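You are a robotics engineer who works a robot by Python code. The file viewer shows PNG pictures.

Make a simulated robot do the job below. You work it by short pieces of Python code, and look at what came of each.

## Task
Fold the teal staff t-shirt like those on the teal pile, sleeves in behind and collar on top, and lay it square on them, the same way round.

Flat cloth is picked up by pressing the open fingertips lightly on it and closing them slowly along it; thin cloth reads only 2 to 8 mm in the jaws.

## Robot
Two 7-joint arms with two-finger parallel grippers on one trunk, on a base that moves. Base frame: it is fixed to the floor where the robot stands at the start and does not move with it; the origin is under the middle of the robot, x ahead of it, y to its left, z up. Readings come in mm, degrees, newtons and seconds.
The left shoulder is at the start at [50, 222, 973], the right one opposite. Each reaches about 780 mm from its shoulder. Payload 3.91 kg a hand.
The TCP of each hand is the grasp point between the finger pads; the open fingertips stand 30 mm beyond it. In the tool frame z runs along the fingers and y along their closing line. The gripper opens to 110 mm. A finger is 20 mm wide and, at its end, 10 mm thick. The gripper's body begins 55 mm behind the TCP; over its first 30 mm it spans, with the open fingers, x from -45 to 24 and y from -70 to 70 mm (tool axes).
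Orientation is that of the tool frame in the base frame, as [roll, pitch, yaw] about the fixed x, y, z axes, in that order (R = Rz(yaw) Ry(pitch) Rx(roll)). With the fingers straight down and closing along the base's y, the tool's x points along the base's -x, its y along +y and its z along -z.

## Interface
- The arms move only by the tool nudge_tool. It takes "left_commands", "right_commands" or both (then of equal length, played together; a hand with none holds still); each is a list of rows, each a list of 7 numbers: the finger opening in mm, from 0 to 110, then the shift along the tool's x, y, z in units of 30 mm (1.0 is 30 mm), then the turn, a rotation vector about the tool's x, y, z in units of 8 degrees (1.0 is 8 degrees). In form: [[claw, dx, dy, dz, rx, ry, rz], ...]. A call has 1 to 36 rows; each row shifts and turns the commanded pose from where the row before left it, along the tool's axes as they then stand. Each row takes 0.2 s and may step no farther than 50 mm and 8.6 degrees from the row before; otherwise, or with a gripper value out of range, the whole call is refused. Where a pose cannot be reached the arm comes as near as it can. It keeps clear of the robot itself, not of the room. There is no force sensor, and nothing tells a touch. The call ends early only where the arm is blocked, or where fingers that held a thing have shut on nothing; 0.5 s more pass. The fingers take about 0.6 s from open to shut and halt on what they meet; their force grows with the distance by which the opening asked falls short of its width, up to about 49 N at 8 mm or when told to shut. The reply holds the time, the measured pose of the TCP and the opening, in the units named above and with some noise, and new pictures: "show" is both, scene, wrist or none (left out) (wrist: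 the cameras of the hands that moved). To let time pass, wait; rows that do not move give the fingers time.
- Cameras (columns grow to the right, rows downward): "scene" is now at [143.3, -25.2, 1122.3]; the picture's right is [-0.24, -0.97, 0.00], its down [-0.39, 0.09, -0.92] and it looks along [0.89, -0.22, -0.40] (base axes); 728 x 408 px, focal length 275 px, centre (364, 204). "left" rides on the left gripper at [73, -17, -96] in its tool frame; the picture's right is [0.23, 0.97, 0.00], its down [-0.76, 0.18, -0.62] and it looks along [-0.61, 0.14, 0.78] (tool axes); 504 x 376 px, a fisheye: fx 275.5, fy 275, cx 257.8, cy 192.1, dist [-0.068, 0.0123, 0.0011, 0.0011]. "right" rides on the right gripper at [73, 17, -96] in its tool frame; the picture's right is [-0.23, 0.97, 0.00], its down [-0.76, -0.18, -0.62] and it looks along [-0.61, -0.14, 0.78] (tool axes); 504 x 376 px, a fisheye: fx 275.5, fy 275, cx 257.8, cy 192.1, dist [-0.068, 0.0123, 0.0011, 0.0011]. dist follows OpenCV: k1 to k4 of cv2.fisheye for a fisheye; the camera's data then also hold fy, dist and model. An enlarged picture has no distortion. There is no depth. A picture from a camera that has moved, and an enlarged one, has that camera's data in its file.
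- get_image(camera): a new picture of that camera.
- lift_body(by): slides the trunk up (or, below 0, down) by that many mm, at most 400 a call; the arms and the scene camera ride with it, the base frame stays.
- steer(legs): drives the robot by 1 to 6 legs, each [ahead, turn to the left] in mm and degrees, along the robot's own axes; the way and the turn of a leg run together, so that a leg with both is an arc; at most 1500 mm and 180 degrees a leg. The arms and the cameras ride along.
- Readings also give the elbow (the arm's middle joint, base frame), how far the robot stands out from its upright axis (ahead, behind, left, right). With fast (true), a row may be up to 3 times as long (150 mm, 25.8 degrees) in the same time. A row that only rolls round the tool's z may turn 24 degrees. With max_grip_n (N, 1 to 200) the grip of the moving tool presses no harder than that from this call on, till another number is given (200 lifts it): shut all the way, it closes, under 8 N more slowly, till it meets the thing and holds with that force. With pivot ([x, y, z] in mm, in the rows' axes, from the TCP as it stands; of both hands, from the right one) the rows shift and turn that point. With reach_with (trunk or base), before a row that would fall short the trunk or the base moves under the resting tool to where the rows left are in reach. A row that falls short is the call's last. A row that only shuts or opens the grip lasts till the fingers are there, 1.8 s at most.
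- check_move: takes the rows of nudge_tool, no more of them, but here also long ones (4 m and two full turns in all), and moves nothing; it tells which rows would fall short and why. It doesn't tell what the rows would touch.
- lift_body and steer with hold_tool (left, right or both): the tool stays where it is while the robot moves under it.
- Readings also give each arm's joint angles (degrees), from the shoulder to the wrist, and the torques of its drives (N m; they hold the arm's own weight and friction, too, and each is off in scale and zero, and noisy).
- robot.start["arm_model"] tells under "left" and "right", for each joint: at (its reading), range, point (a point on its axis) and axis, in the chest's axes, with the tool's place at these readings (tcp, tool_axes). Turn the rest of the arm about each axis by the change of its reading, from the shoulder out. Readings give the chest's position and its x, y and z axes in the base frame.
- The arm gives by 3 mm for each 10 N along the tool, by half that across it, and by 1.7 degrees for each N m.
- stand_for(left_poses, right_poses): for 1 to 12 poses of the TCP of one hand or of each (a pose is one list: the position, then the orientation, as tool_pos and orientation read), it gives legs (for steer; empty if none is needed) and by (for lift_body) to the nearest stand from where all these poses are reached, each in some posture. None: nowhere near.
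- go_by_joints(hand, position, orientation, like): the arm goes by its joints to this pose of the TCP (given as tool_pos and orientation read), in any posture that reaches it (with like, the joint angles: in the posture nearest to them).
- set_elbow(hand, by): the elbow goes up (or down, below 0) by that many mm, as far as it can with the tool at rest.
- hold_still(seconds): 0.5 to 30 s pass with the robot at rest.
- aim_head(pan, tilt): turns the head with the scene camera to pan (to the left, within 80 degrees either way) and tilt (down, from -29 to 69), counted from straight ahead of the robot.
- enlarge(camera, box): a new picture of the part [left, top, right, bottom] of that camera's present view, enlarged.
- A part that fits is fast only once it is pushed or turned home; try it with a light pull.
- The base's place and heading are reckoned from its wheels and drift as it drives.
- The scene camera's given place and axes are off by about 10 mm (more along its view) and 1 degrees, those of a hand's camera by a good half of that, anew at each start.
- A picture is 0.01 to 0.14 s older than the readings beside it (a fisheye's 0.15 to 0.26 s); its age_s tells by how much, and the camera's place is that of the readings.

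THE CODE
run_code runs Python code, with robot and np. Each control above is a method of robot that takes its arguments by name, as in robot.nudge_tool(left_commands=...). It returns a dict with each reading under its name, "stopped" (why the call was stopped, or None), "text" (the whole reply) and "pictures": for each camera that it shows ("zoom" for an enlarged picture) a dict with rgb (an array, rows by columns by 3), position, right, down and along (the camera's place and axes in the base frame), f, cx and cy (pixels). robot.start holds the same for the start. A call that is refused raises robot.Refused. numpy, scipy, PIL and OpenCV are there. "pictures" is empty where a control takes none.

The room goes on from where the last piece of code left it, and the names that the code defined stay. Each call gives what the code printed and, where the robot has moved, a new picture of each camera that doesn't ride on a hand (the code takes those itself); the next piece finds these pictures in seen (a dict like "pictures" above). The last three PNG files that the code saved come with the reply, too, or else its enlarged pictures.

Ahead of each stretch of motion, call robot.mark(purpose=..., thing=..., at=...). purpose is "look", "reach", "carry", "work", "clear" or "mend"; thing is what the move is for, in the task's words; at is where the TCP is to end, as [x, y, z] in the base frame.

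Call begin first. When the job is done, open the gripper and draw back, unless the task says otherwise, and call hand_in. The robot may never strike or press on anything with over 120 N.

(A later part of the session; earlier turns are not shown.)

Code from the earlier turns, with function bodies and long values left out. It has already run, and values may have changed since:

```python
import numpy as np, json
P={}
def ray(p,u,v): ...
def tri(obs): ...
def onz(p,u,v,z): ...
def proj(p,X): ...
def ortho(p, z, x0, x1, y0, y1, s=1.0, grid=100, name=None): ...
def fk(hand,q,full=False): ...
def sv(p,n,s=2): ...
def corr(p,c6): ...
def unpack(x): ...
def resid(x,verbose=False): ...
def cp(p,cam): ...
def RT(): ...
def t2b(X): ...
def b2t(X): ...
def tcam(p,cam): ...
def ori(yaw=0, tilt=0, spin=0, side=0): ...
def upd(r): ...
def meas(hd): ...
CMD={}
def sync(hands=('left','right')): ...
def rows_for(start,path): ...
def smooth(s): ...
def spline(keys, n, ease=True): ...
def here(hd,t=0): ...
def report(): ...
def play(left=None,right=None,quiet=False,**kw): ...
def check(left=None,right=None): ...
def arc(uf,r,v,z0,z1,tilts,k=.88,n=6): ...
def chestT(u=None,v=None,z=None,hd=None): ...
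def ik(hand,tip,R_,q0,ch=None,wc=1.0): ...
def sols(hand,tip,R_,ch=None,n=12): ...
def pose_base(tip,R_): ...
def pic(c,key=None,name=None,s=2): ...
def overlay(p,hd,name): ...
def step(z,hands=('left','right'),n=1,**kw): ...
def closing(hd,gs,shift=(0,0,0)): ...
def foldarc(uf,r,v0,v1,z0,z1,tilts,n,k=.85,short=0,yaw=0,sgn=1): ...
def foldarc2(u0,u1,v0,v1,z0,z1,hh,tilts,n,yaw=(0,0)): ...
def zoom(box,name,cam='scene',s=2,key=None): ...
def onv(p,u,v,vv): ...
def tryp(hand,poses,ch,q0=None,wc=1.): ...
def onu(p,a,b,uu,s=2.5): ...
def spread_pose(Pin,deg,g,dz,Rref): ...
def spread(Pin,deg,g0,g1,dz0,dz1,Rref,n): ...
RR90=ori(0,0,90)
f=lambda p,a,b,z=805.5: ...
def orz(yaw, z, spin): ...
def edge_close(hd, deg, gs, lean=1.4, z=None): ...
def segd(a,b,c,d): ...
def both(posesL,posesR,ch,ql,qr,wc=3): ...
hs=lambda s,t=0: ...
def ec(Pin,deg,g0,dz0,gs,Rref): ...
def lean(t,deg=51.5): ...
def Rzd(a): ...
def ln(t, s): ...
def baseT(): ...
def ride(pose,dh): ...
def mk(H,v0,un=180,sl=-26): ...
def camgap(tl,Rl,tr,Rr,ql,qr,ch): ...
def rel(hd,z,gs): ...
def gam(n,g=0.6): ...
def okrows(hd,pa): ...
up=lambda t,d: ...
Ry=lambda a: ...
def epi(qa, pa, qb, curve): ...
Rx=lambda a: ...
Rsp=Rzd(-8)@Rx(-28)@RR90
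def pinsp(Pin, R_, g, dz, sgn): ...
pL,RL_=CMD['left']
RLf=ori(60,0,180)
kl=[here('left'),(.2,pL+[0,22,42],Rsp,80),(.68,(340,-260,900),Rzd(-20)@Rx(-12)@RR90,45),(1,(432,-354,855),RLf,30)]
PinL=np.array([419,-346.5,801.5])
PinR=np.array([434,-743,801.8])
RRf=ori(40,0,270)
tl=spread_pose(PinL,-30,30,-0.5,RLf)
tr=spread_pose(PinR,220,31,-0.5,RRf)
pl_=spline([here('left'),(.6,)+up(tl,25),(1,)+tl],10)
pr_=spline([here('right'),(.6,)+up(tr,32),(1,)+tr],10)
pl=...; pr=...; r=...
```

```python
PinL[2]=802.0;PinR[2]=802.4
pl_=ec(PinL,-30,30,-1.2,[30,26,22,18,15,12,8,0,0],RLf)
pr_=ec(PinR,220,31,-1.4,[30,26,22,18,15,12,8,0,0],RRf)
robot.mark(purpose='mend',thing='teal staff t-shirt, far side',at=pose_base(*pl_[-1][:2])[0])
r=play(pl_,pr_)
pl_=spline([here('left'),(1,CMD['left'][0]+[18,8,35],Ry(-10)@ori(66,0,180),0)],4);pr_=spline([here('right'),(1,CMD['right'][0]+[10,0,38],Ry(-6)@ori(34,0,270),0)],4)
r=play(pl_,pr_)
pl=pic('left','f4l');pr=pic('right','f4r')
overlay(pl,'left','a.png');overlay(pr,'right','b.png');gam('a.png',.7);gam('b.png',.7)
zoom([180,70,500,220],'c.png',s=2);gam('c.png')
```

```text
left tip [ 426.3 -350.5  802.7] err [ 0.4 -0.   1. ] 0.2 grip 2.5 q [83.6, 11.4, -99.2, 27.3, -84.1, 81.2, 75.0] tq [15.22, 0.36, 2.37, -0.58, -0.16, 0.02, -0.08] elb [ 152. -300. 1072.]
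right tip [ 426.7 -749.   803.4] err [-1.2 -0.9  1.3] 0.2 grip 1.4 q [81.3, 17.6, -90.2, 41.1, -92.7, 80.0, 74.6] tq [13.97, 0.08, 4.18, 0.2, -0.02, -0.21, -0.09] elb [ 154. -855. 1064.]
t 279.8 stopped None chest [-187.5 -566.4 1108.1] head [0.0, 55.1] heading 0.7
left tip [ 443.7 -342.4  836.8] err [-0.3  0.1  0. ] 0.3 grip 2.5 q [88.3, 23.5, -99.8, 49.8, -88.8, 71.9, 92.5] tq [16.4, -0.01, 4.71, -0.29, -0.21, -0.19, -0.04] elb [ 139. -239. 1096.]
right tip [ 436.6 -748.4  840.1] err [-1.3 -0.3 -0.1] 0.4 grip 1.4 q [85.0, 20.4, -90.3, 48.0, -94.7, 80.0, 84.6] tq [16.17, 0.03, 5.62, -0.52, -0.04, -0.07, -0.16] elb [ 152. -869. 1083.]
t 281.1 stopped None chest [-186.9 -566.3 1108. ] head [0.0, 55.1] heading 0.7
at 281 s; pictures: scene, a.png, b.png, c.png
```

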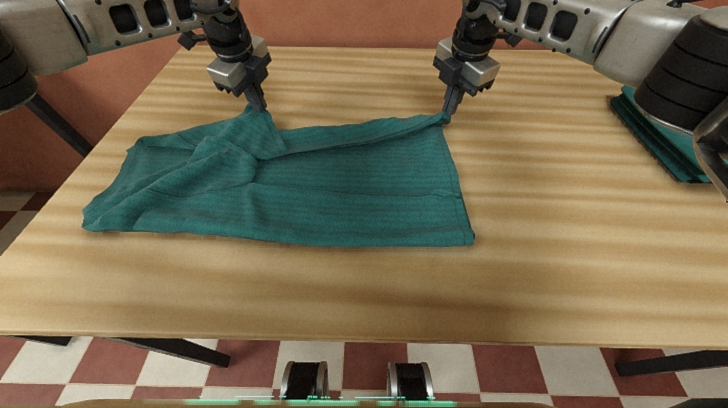

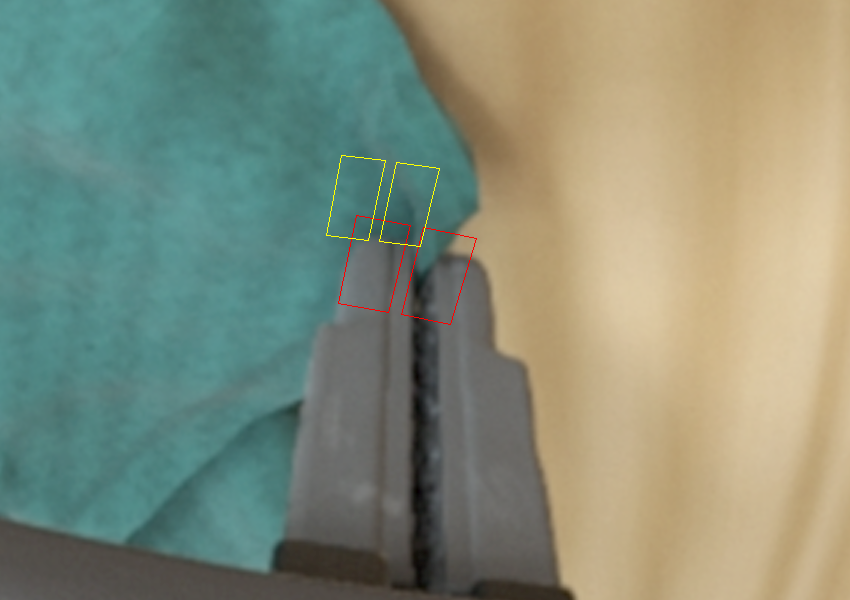

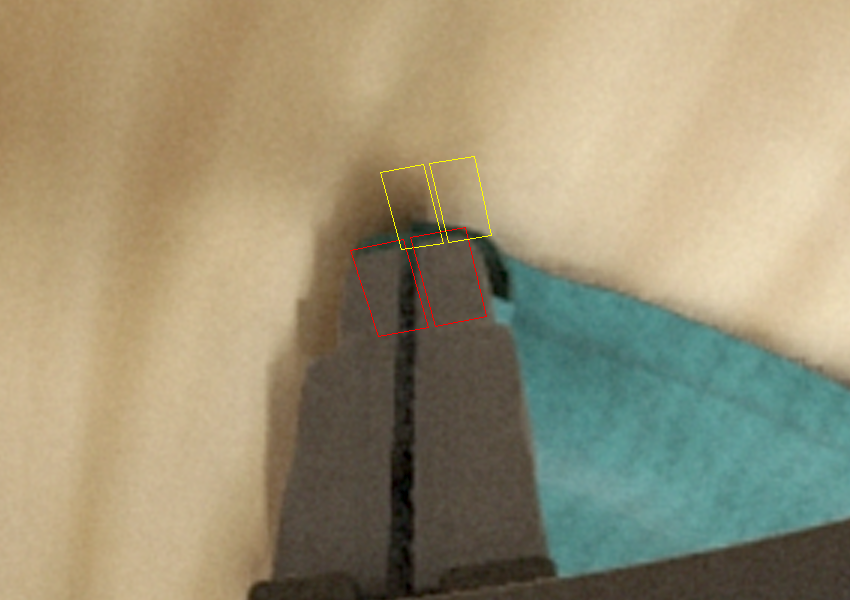

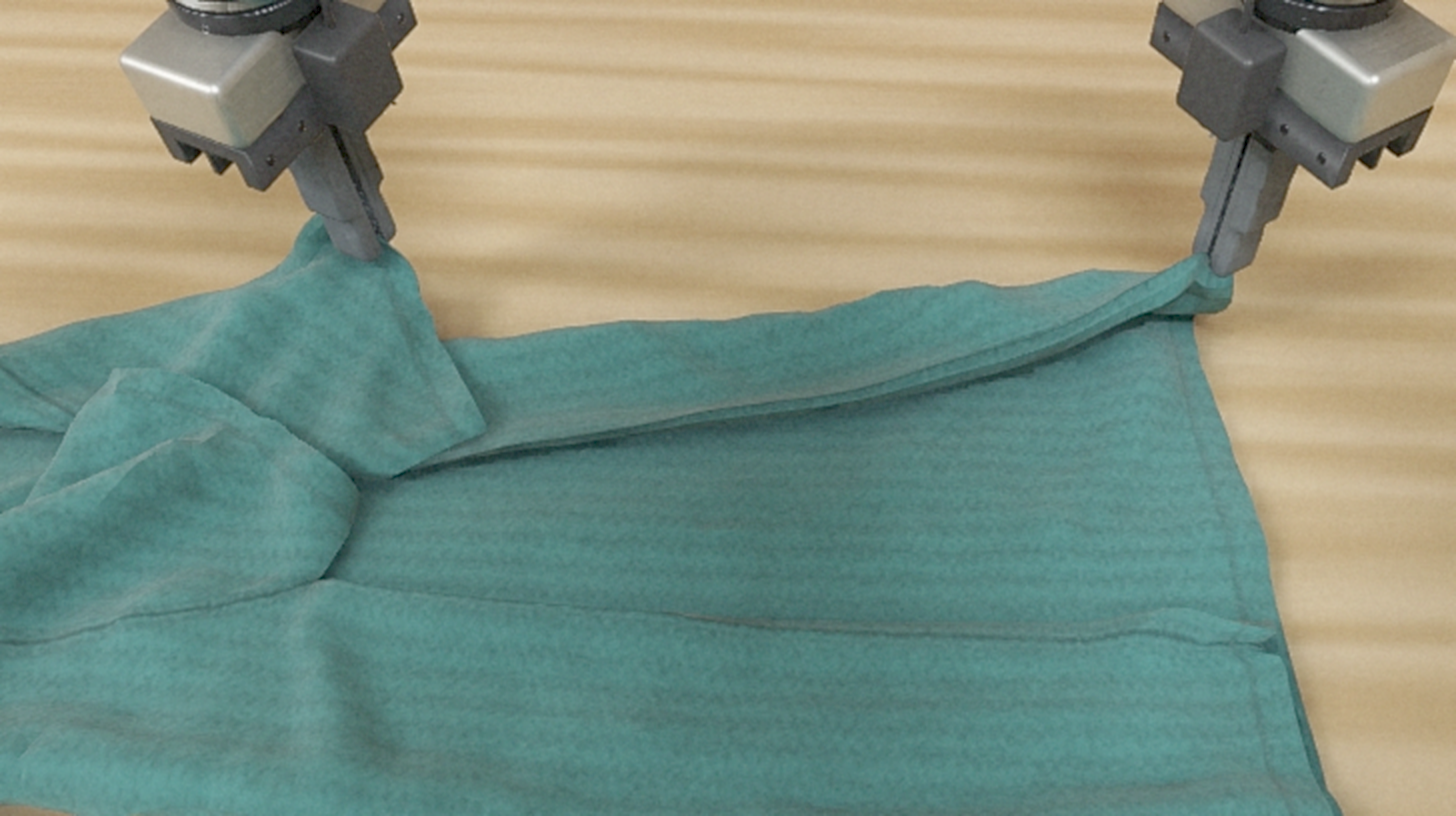

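```python
kl=[here('left'),(.5,(505,-295,880),Ry(-28)@ori(80,0,180),0),(1,(562,-255,940),Ry(-44)@ori(90,0,180),0)]
kr=[here('right'),(.5,(462,-745,852),Ry(-14)@ori(22,0,270),0),(1,(484,-742,858),Ry(-20)@ori(12,0,270),0)]
pl_,pr_=spline(kl,14),spline(kr,14)
print(okrows('left',pl_),okrows('right',pr_))
r=check(pl_,pr_)
if 'every row' in r['text']:
    robot.mark(purpose='mend',thing='teal staff t-shirt, far side',at=pose_base(*pl_[-1][:2])[0])
    r=play(pl_,pr_)
    if r['stopped']: sync()
    p=pic('scene','f5');zoom([70,40,500,270],'a.png',s=2,key='f5z');gam('a.png',.65);pl=pic('left','f5l','b.png',2);gam('b.png',.7)
    ortho(tcam(p,'s'),806,50,600,-850,0,1.5,50,'c.png');gam('c.png',.7)
```

```text
(np.float64(14.7), np.float64(4.0)) (np.float64(3.8), np.float64(2.6))
every row is in reach
left tip [ 561.8 -254.7  940. ] err [-0.2  0.3 -0. ] 0.1 grip 2.5 q [91.0, 30.5, -95.3, 45.2, -99.6, 44.7, 109.6] tq [17.19, 0.0, 4.63, 0.11, -0.34, -0.8, 0.0] elb [ 124. -206. 1111.]
right tip [ 483.2 -742.7  857.5] err [-0.8 -0.7 -0.5] 0.3 grip 1.4 q [85.6, 21.1, -90.5, 51.2, -103.0, 69.0, 111.2] tq [15.49, 0.27, 5.99, -0.02, -0.31, -0.33, -0.1] elb [ 151. -873. 1086.]
t 284.5 stopped None chest [-186.9 -566.4 1108. ] head [0.0, 55.1] heading 0.7
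at 285 s; pictures: scene, a.png, b.png, c.png
```

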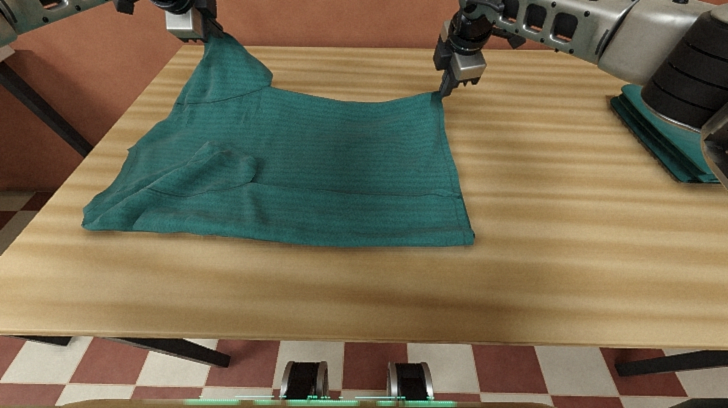

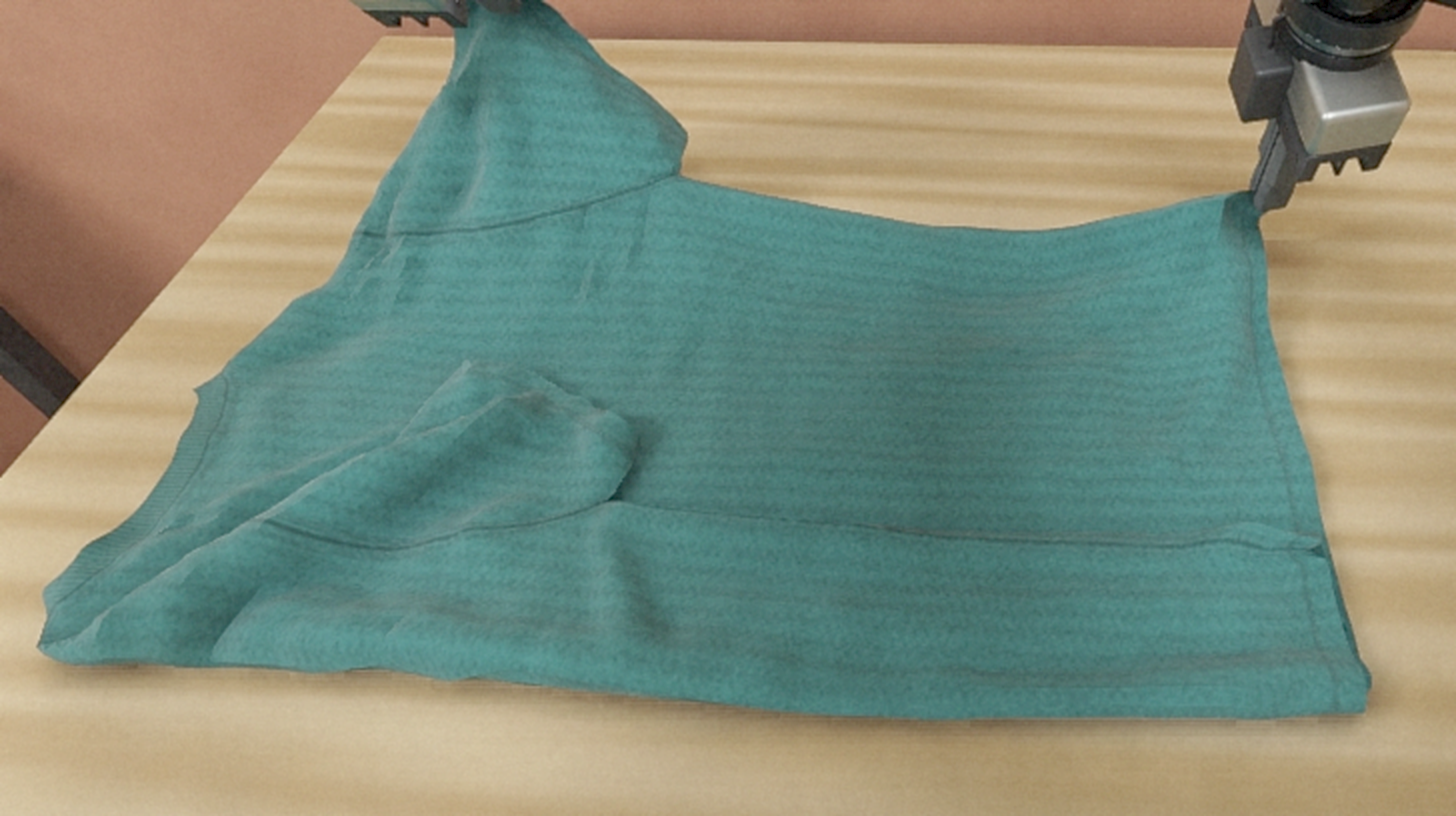

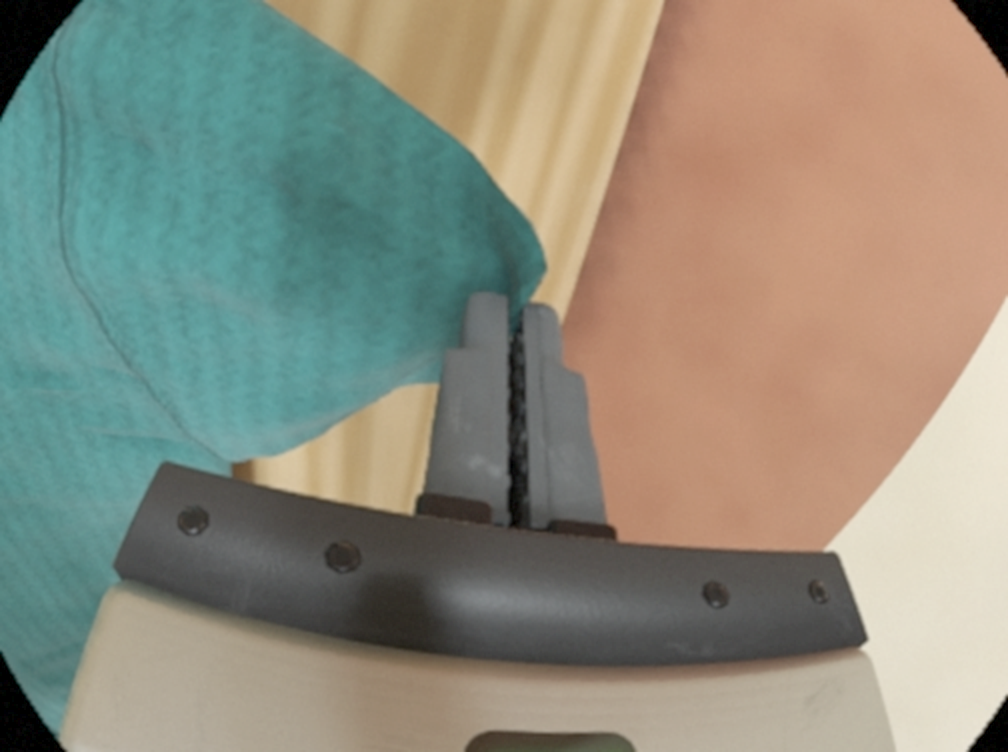

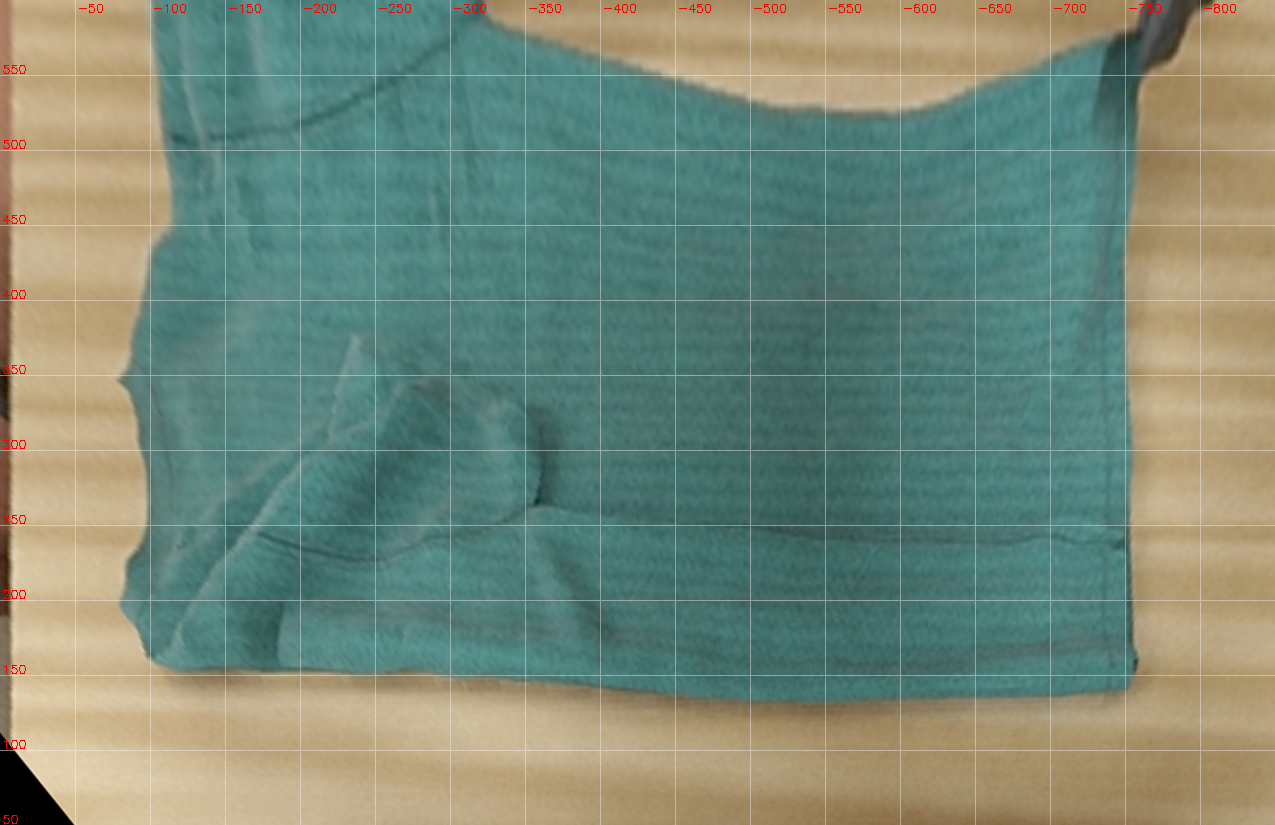

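```python
q=tcam(P['f5'],'s');print('table corners',onz(q,182,45.5,801).round(),onz(q,702,53,801).round())
RL9=ori(90,0,180);RR0=ori(8,0,270)
kl=[here('left'),(.3,(455,-246,1008),Ry(-40)@RL9,0),(.55,(335,-245,1000),Ry(-34)@RL9,0),(.8,(242,-247,928),Ry(-30)@RL9,0),(1,(208,-250,858),Ry(-30)@RL9,0)]
kr=[here('right'),(.3,(432,-747,892),Ry(-16)@RR0,0),(.55,(378,-747,889),Ry(-10)@RR0,0),(.8,(340,-745,858),Ry(-6)@RR0,0),(1,(324,-743,828),Ry(-4)@RR0,0)]
pl_,pr_=spline(kl,22),spline(kr,22)
print(okrows('left',pl_),okrows('right',pr_))
r=check(pl_,pr_)
if 'every row' in r['text']:
    robot.mark(purpose='work',thing='teal staff t-shirt, far side',at=pose_base(*pl_[-1][:2])[0])
    r=play(pl_,pr_)
    if r['stopped']: sync()
    p=pic('scene','f6');zoom([70,40,500,270],'a.png',s=2,key='f6z');gam('a.png',.65);pl=pic('left','f6l','b.png',2);gam('b.png',.7);pr=pic('right','f6r')
    ortho(tcam(p,'s'),808,50,600,-850,0,1.5,50,'c.png');gam('c.png',.7)
```

```text
table corners [810.  -1. 801.] [  814. -1594.   801.]
(np.float64(28.1), np.float64(1.4)) (np.float64(12.3), np.float64(1.4))
every row is in reach
left tip [ 207.7 -249.8  858.1] err [-0.3  0.2  0.1] 0.3 grip 2.5 q [91.5, 85.3, -106.1, 134.8, -126.1, 61.7, 148.2] tq [5.94, -0.51, 5.29, 1.15, -0.46, -0.25, -0.05] elb [-101.  -48. 1104.]
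right tip [ 323.  -743.3  827.8] err [-1.  -0.3 -0.2] 0.2 grip 1.4 q [84.2, 38.4, -92.9, 88.5, -97.8, 80.9, 133.8] tq [12.84, 0.52, 7.75, -0.08, -0.08, 0.0, -0.14] elb [ 112. -953. 1082.]
t 290.0 stopped None chest [-186.9 -566.3 1108. ] head [0.0, 55.1] heading 0.7
at 290 s; pictures: scene, a.png, b.png, c.png
```

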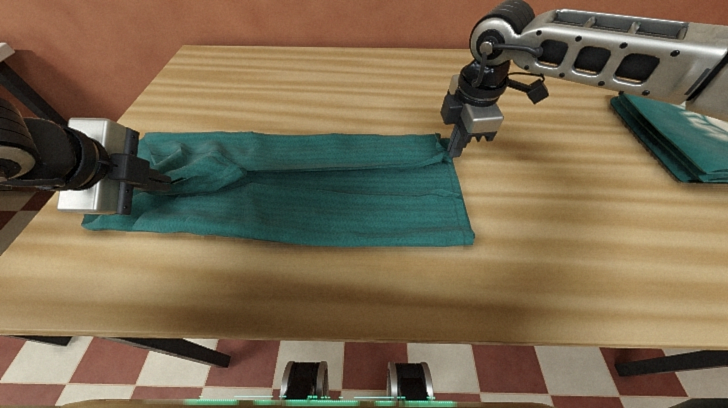

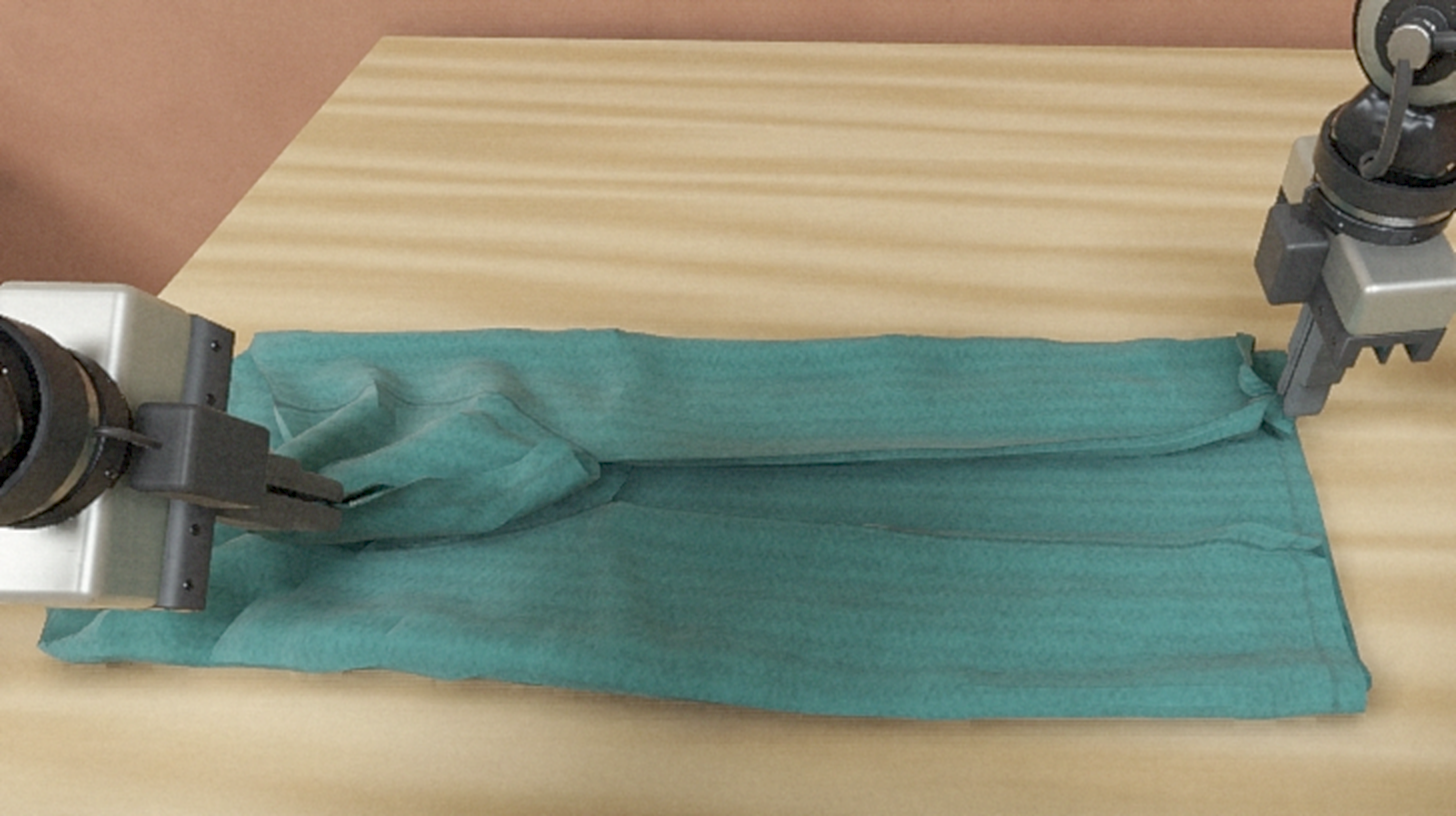

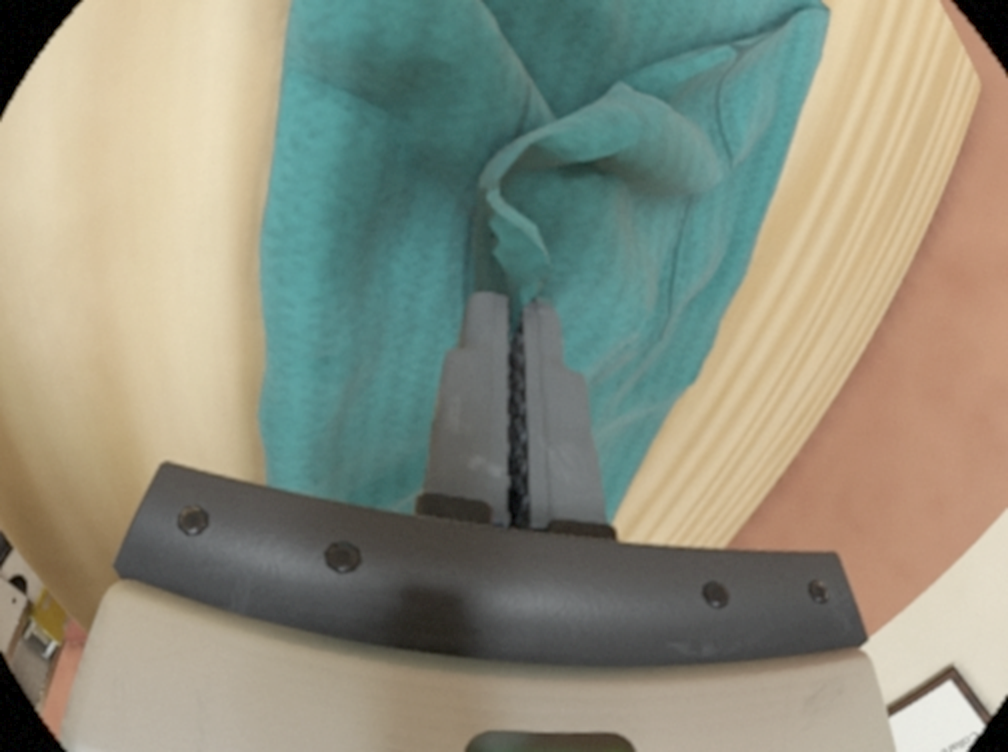

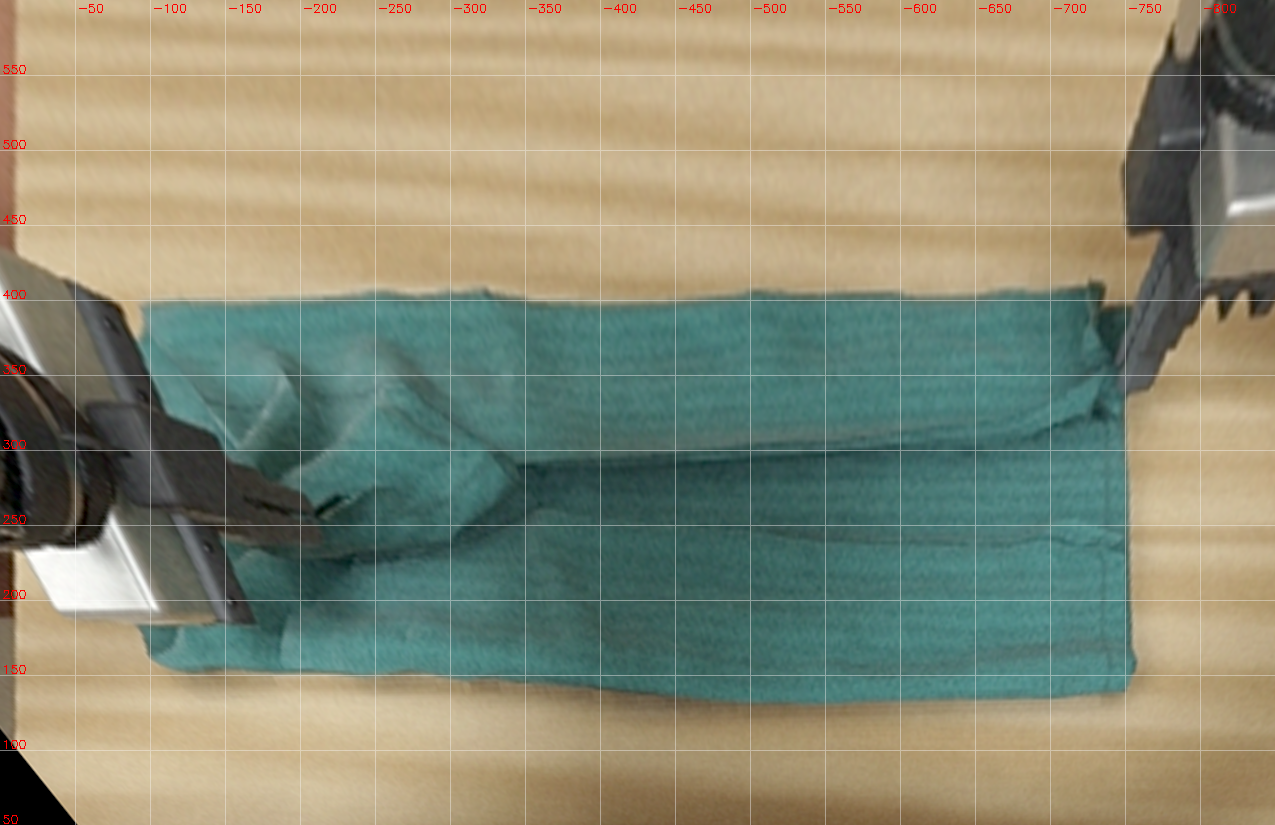

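```python
ortho(tcam(P['f6r'],'r'),807,100,450,-820,-450,2.6,25,'a.png');gam('a.png',.7)
ortho(tcam(P['f6l'],'l'),809,100,450,-500,-80,2.6,25,'b.png');gam('b.png',.7)
ortho(tcam(P['ld1'],'s'),842,230,620,-1560,-1100,2.2,25,'c.png');gam('c.png',.7)
```

```text
at 290 s; pictures: a.png, b.png, c.png
```

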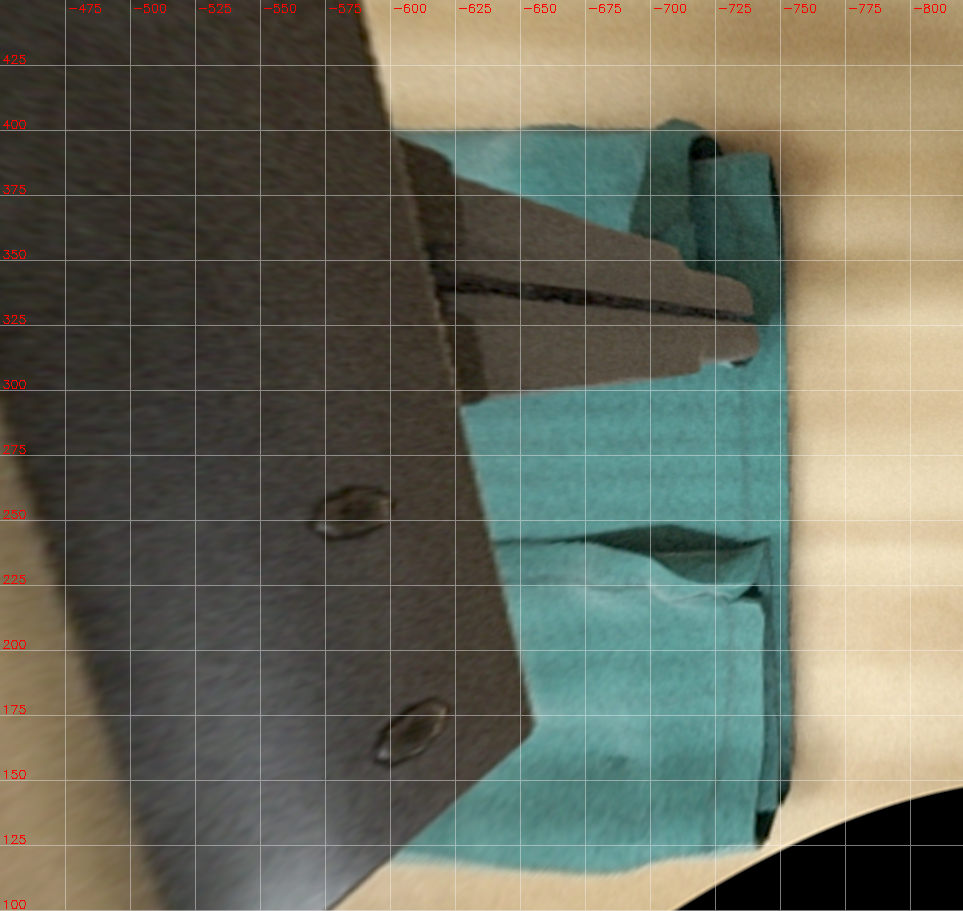

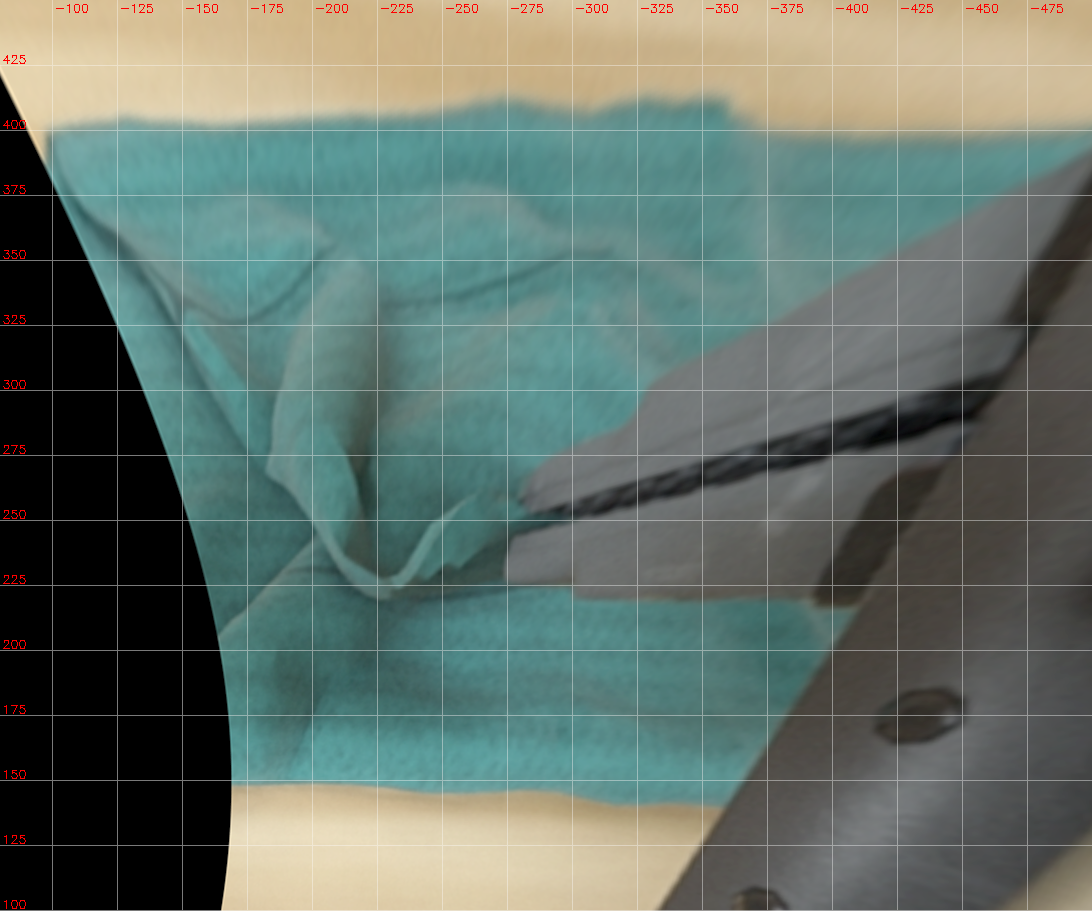

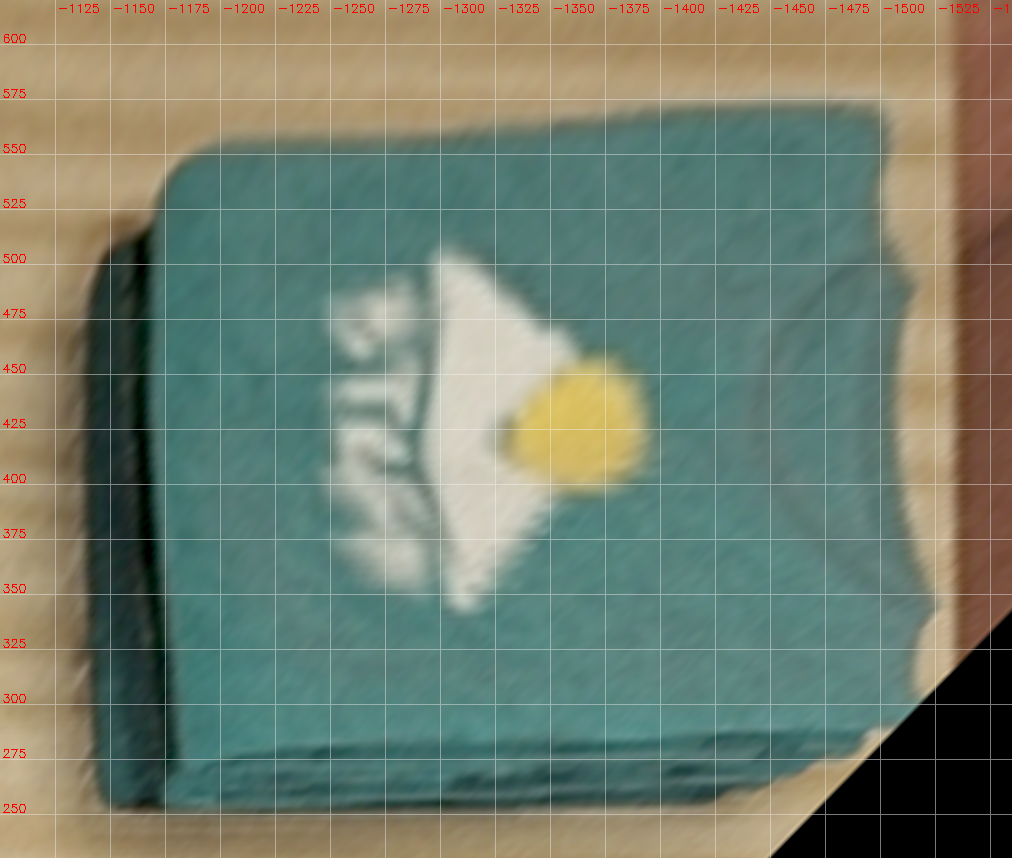

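```python
Rl=lambda yaw,t:Rzd(yaw)@Ry(-t)@RL9
kl=[here('left'),(.16,(290,-256,955),Rl(0,34),0),(.3,(410,-260,985),Rl(0,40),0),(.45,(505,-262,955),Rl(0,46),0),(.6,(420,-262,985),Rl(-8,48),0),(.75,(315,-262,970),Rl(-16,52),0),(.9,(240,-262,910),Rl(-23,55),0),(1,(218,-262,865),Rl(-25,56),0)]
kr=[here('right'),(.16,(360,-741,872),Ry(-8)@RR0,0),(.3,(415,-740,884),Ry(-14)@RR0,0),(.45,(462,-740,866),Ry(-18)@RR0,0),(.6,(425,-740,878),Ry(-14)@RR0,0),(.75,(385,-740,872),Ry(-10)@RR0,0),(.9,(352,-741,848),Ry(-7)@RR0,0),(1,(339,-742,828),Ry(-6)@RR0,0)]
pl_,pr_=spline(kl,34),spline(kr,34)
print(okrows('left',pl_),okrows('right',pr_))
r=check(pl_,pr_)
if 'every row' in r['text']:
    robot.mark(purpose='mend',thing='teal staff t-shirt, far side',at=pose_base(*pl_[-1][:2])[0])
    r=play(pl_,pr_)
    if r['stopped']: sync()
    p=pic('scene','f7');zoom([70,40,500,270],'a.png',s=2,key='f7z');gam('a.png',.65);pl=pic('left','f7l','b.png',2);gam('b.png',.7);pr=pic('right','f7r')
    ortho(tcam(p,'s'),808,50,600,-850,0,1.5,50,'c.png');gam('c.png',.7)
```

```text
(np.float64(30.7), np.float64(2.1)) (np.float64(14.9), np.float64(1.4))
every row is in reach
left tip [ 218.  -262.4  864.5] err [ 0.  -0.4 -0.5] 0.2 grip 2.5 q [90.7, 99.3, -119.8, 131.6, -144.4, 15.7, 128.9] tq [3.49, -0.8, 5.24, 2.18, -0.35, -0.58, -0.06] elb [-175.  -47. 1098.]
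right tip [ 338.1 -742.3  827.9] err [-0.9 -0.3 -0.1] 0.2 grip 1.4 q [83.9, 37.4, -92.7, 86.2, -99.1, 79.4, 132.8] tq [13.46, 1.43, 7.76, -0.09, -0.08, -0.02, -0.11] elb [ 116. -949. 1082.]
t 297.3 stopped None chest [-187.  -566.3 1108.8] head [0.0, 55.1] heading 0.7
at 298 s; pictures: scene, a.png, b.png, c.png
```

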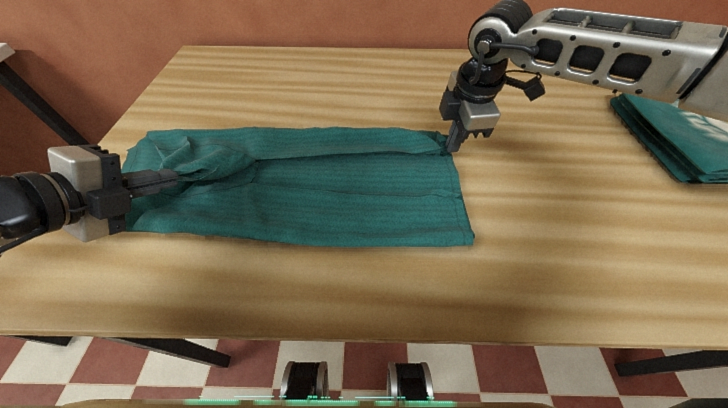

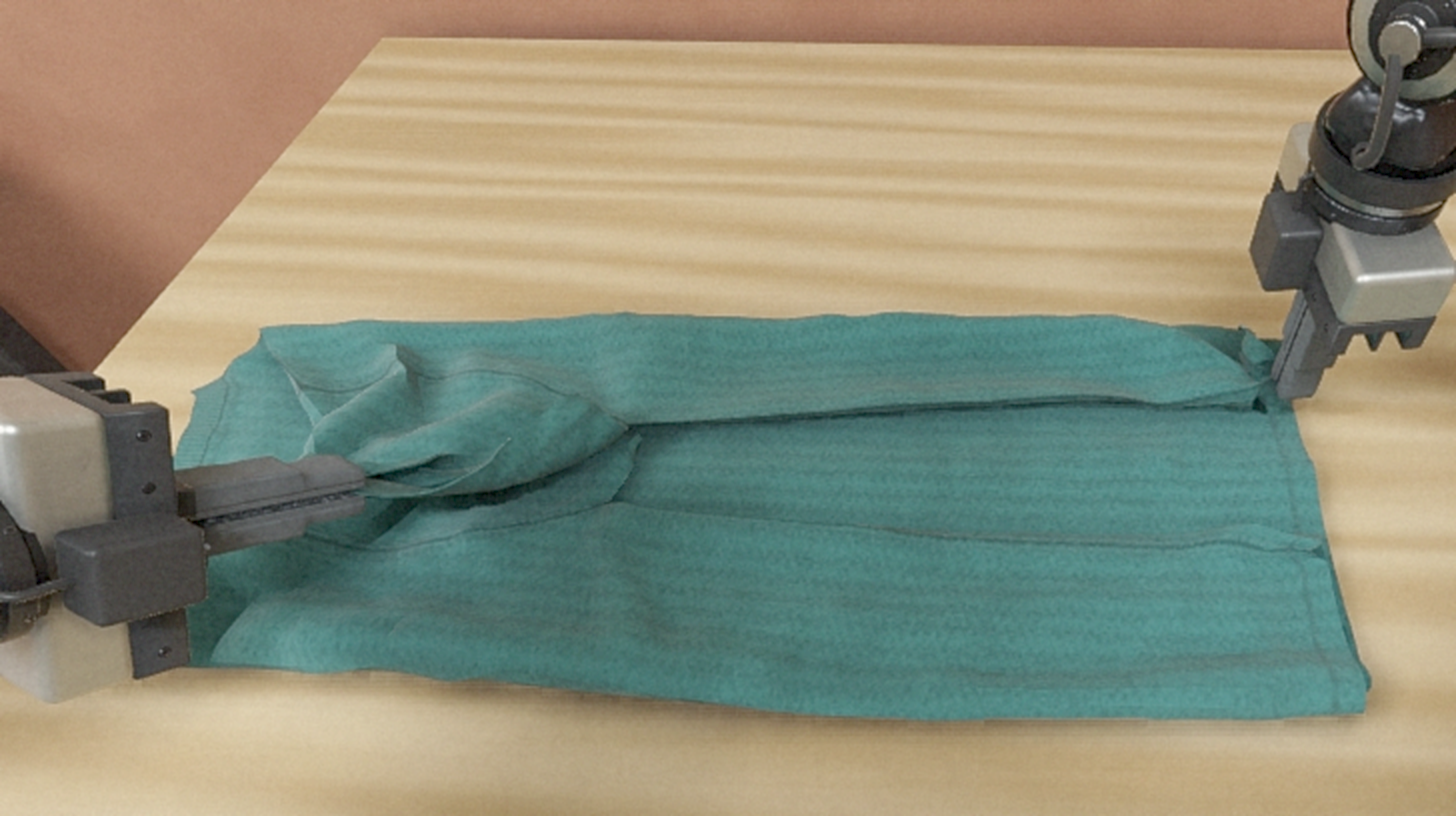

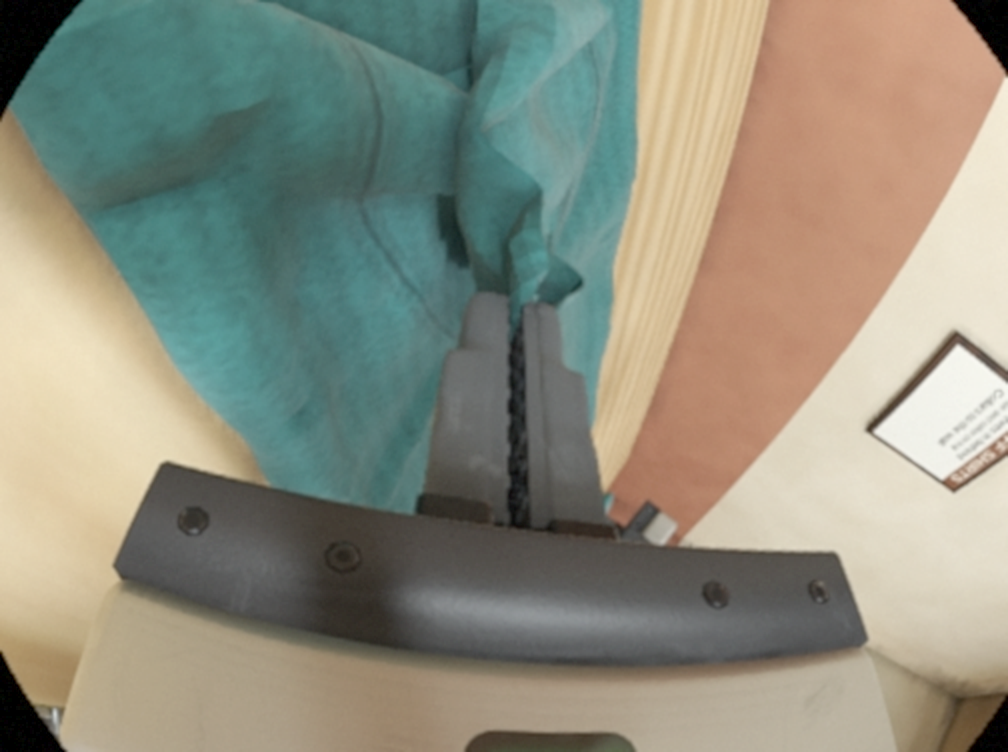

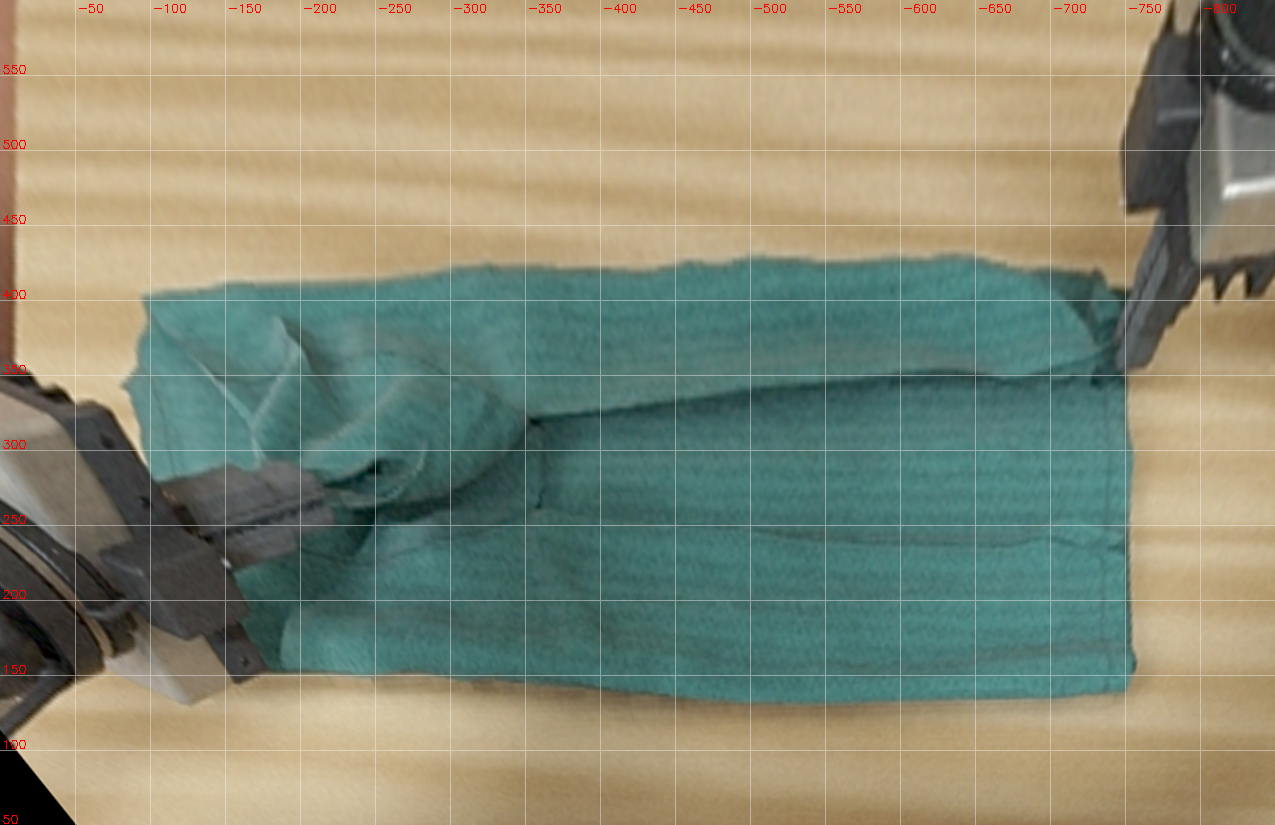

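```python
kl=[here('left'),(1,(198,-264,846),Rl(-25,56),0)];kr=[here('right'),(1,(324,-748,815),Ry(-6)@RR0,0)]
pl_,pr_=spline(kl,6),spline(kr,6)
r=check(pl_,pr_)
if 'every row' in r['text']:
    robot.mark(purpose='work',thing='teal staff t-shirt, far side',at=pose_base(*pl_[-1][:2])[0])
    r=play(pl_,pr_)
    p=pic('scene','f8');zoom([110,100,310,240],'a.png',s=2,key='f8z');gam('a.png',.65);pr=pic('right','f8r','b.png',2);gam('b.png',.7)
    ortho(tcam(p,'s'),808,50,600,-850,0,1.5,50,'c.png');gam('c.png',.7)
```

```text
every row is in reach
left tip [ 197.8 -263.6  845.3] err [-0.2  0.4 -0.7] 0.2 grip 2.5 q [95.3, 102.0, -129.5, 132.7, -156.3, 14.0, 135.9] tq [3.22, -0.61, 5.01, 2.78, -0.24, -0.62, -0.13] elb [-190.  -50. 1092.]
right tip [ 323.6 -748.3  815.2] err [-0.4 -0.3  0.2] 0.2 grip 1.4 q [82.5, 39.9, -93.3, 90.2, -100.7, 78.1, 134.6] tq [12.12, 1.38, 7.58, 0.08, -0.07, -0.01, -0.09] elb [ 108. -960. 1076.]
t 299.1 stopped None chest [-186.9 -566.2 1108.8] head [0.0, 55.1] heading 0.7
at 300 s; pictures: scene, a.png, b.png, c.png
```

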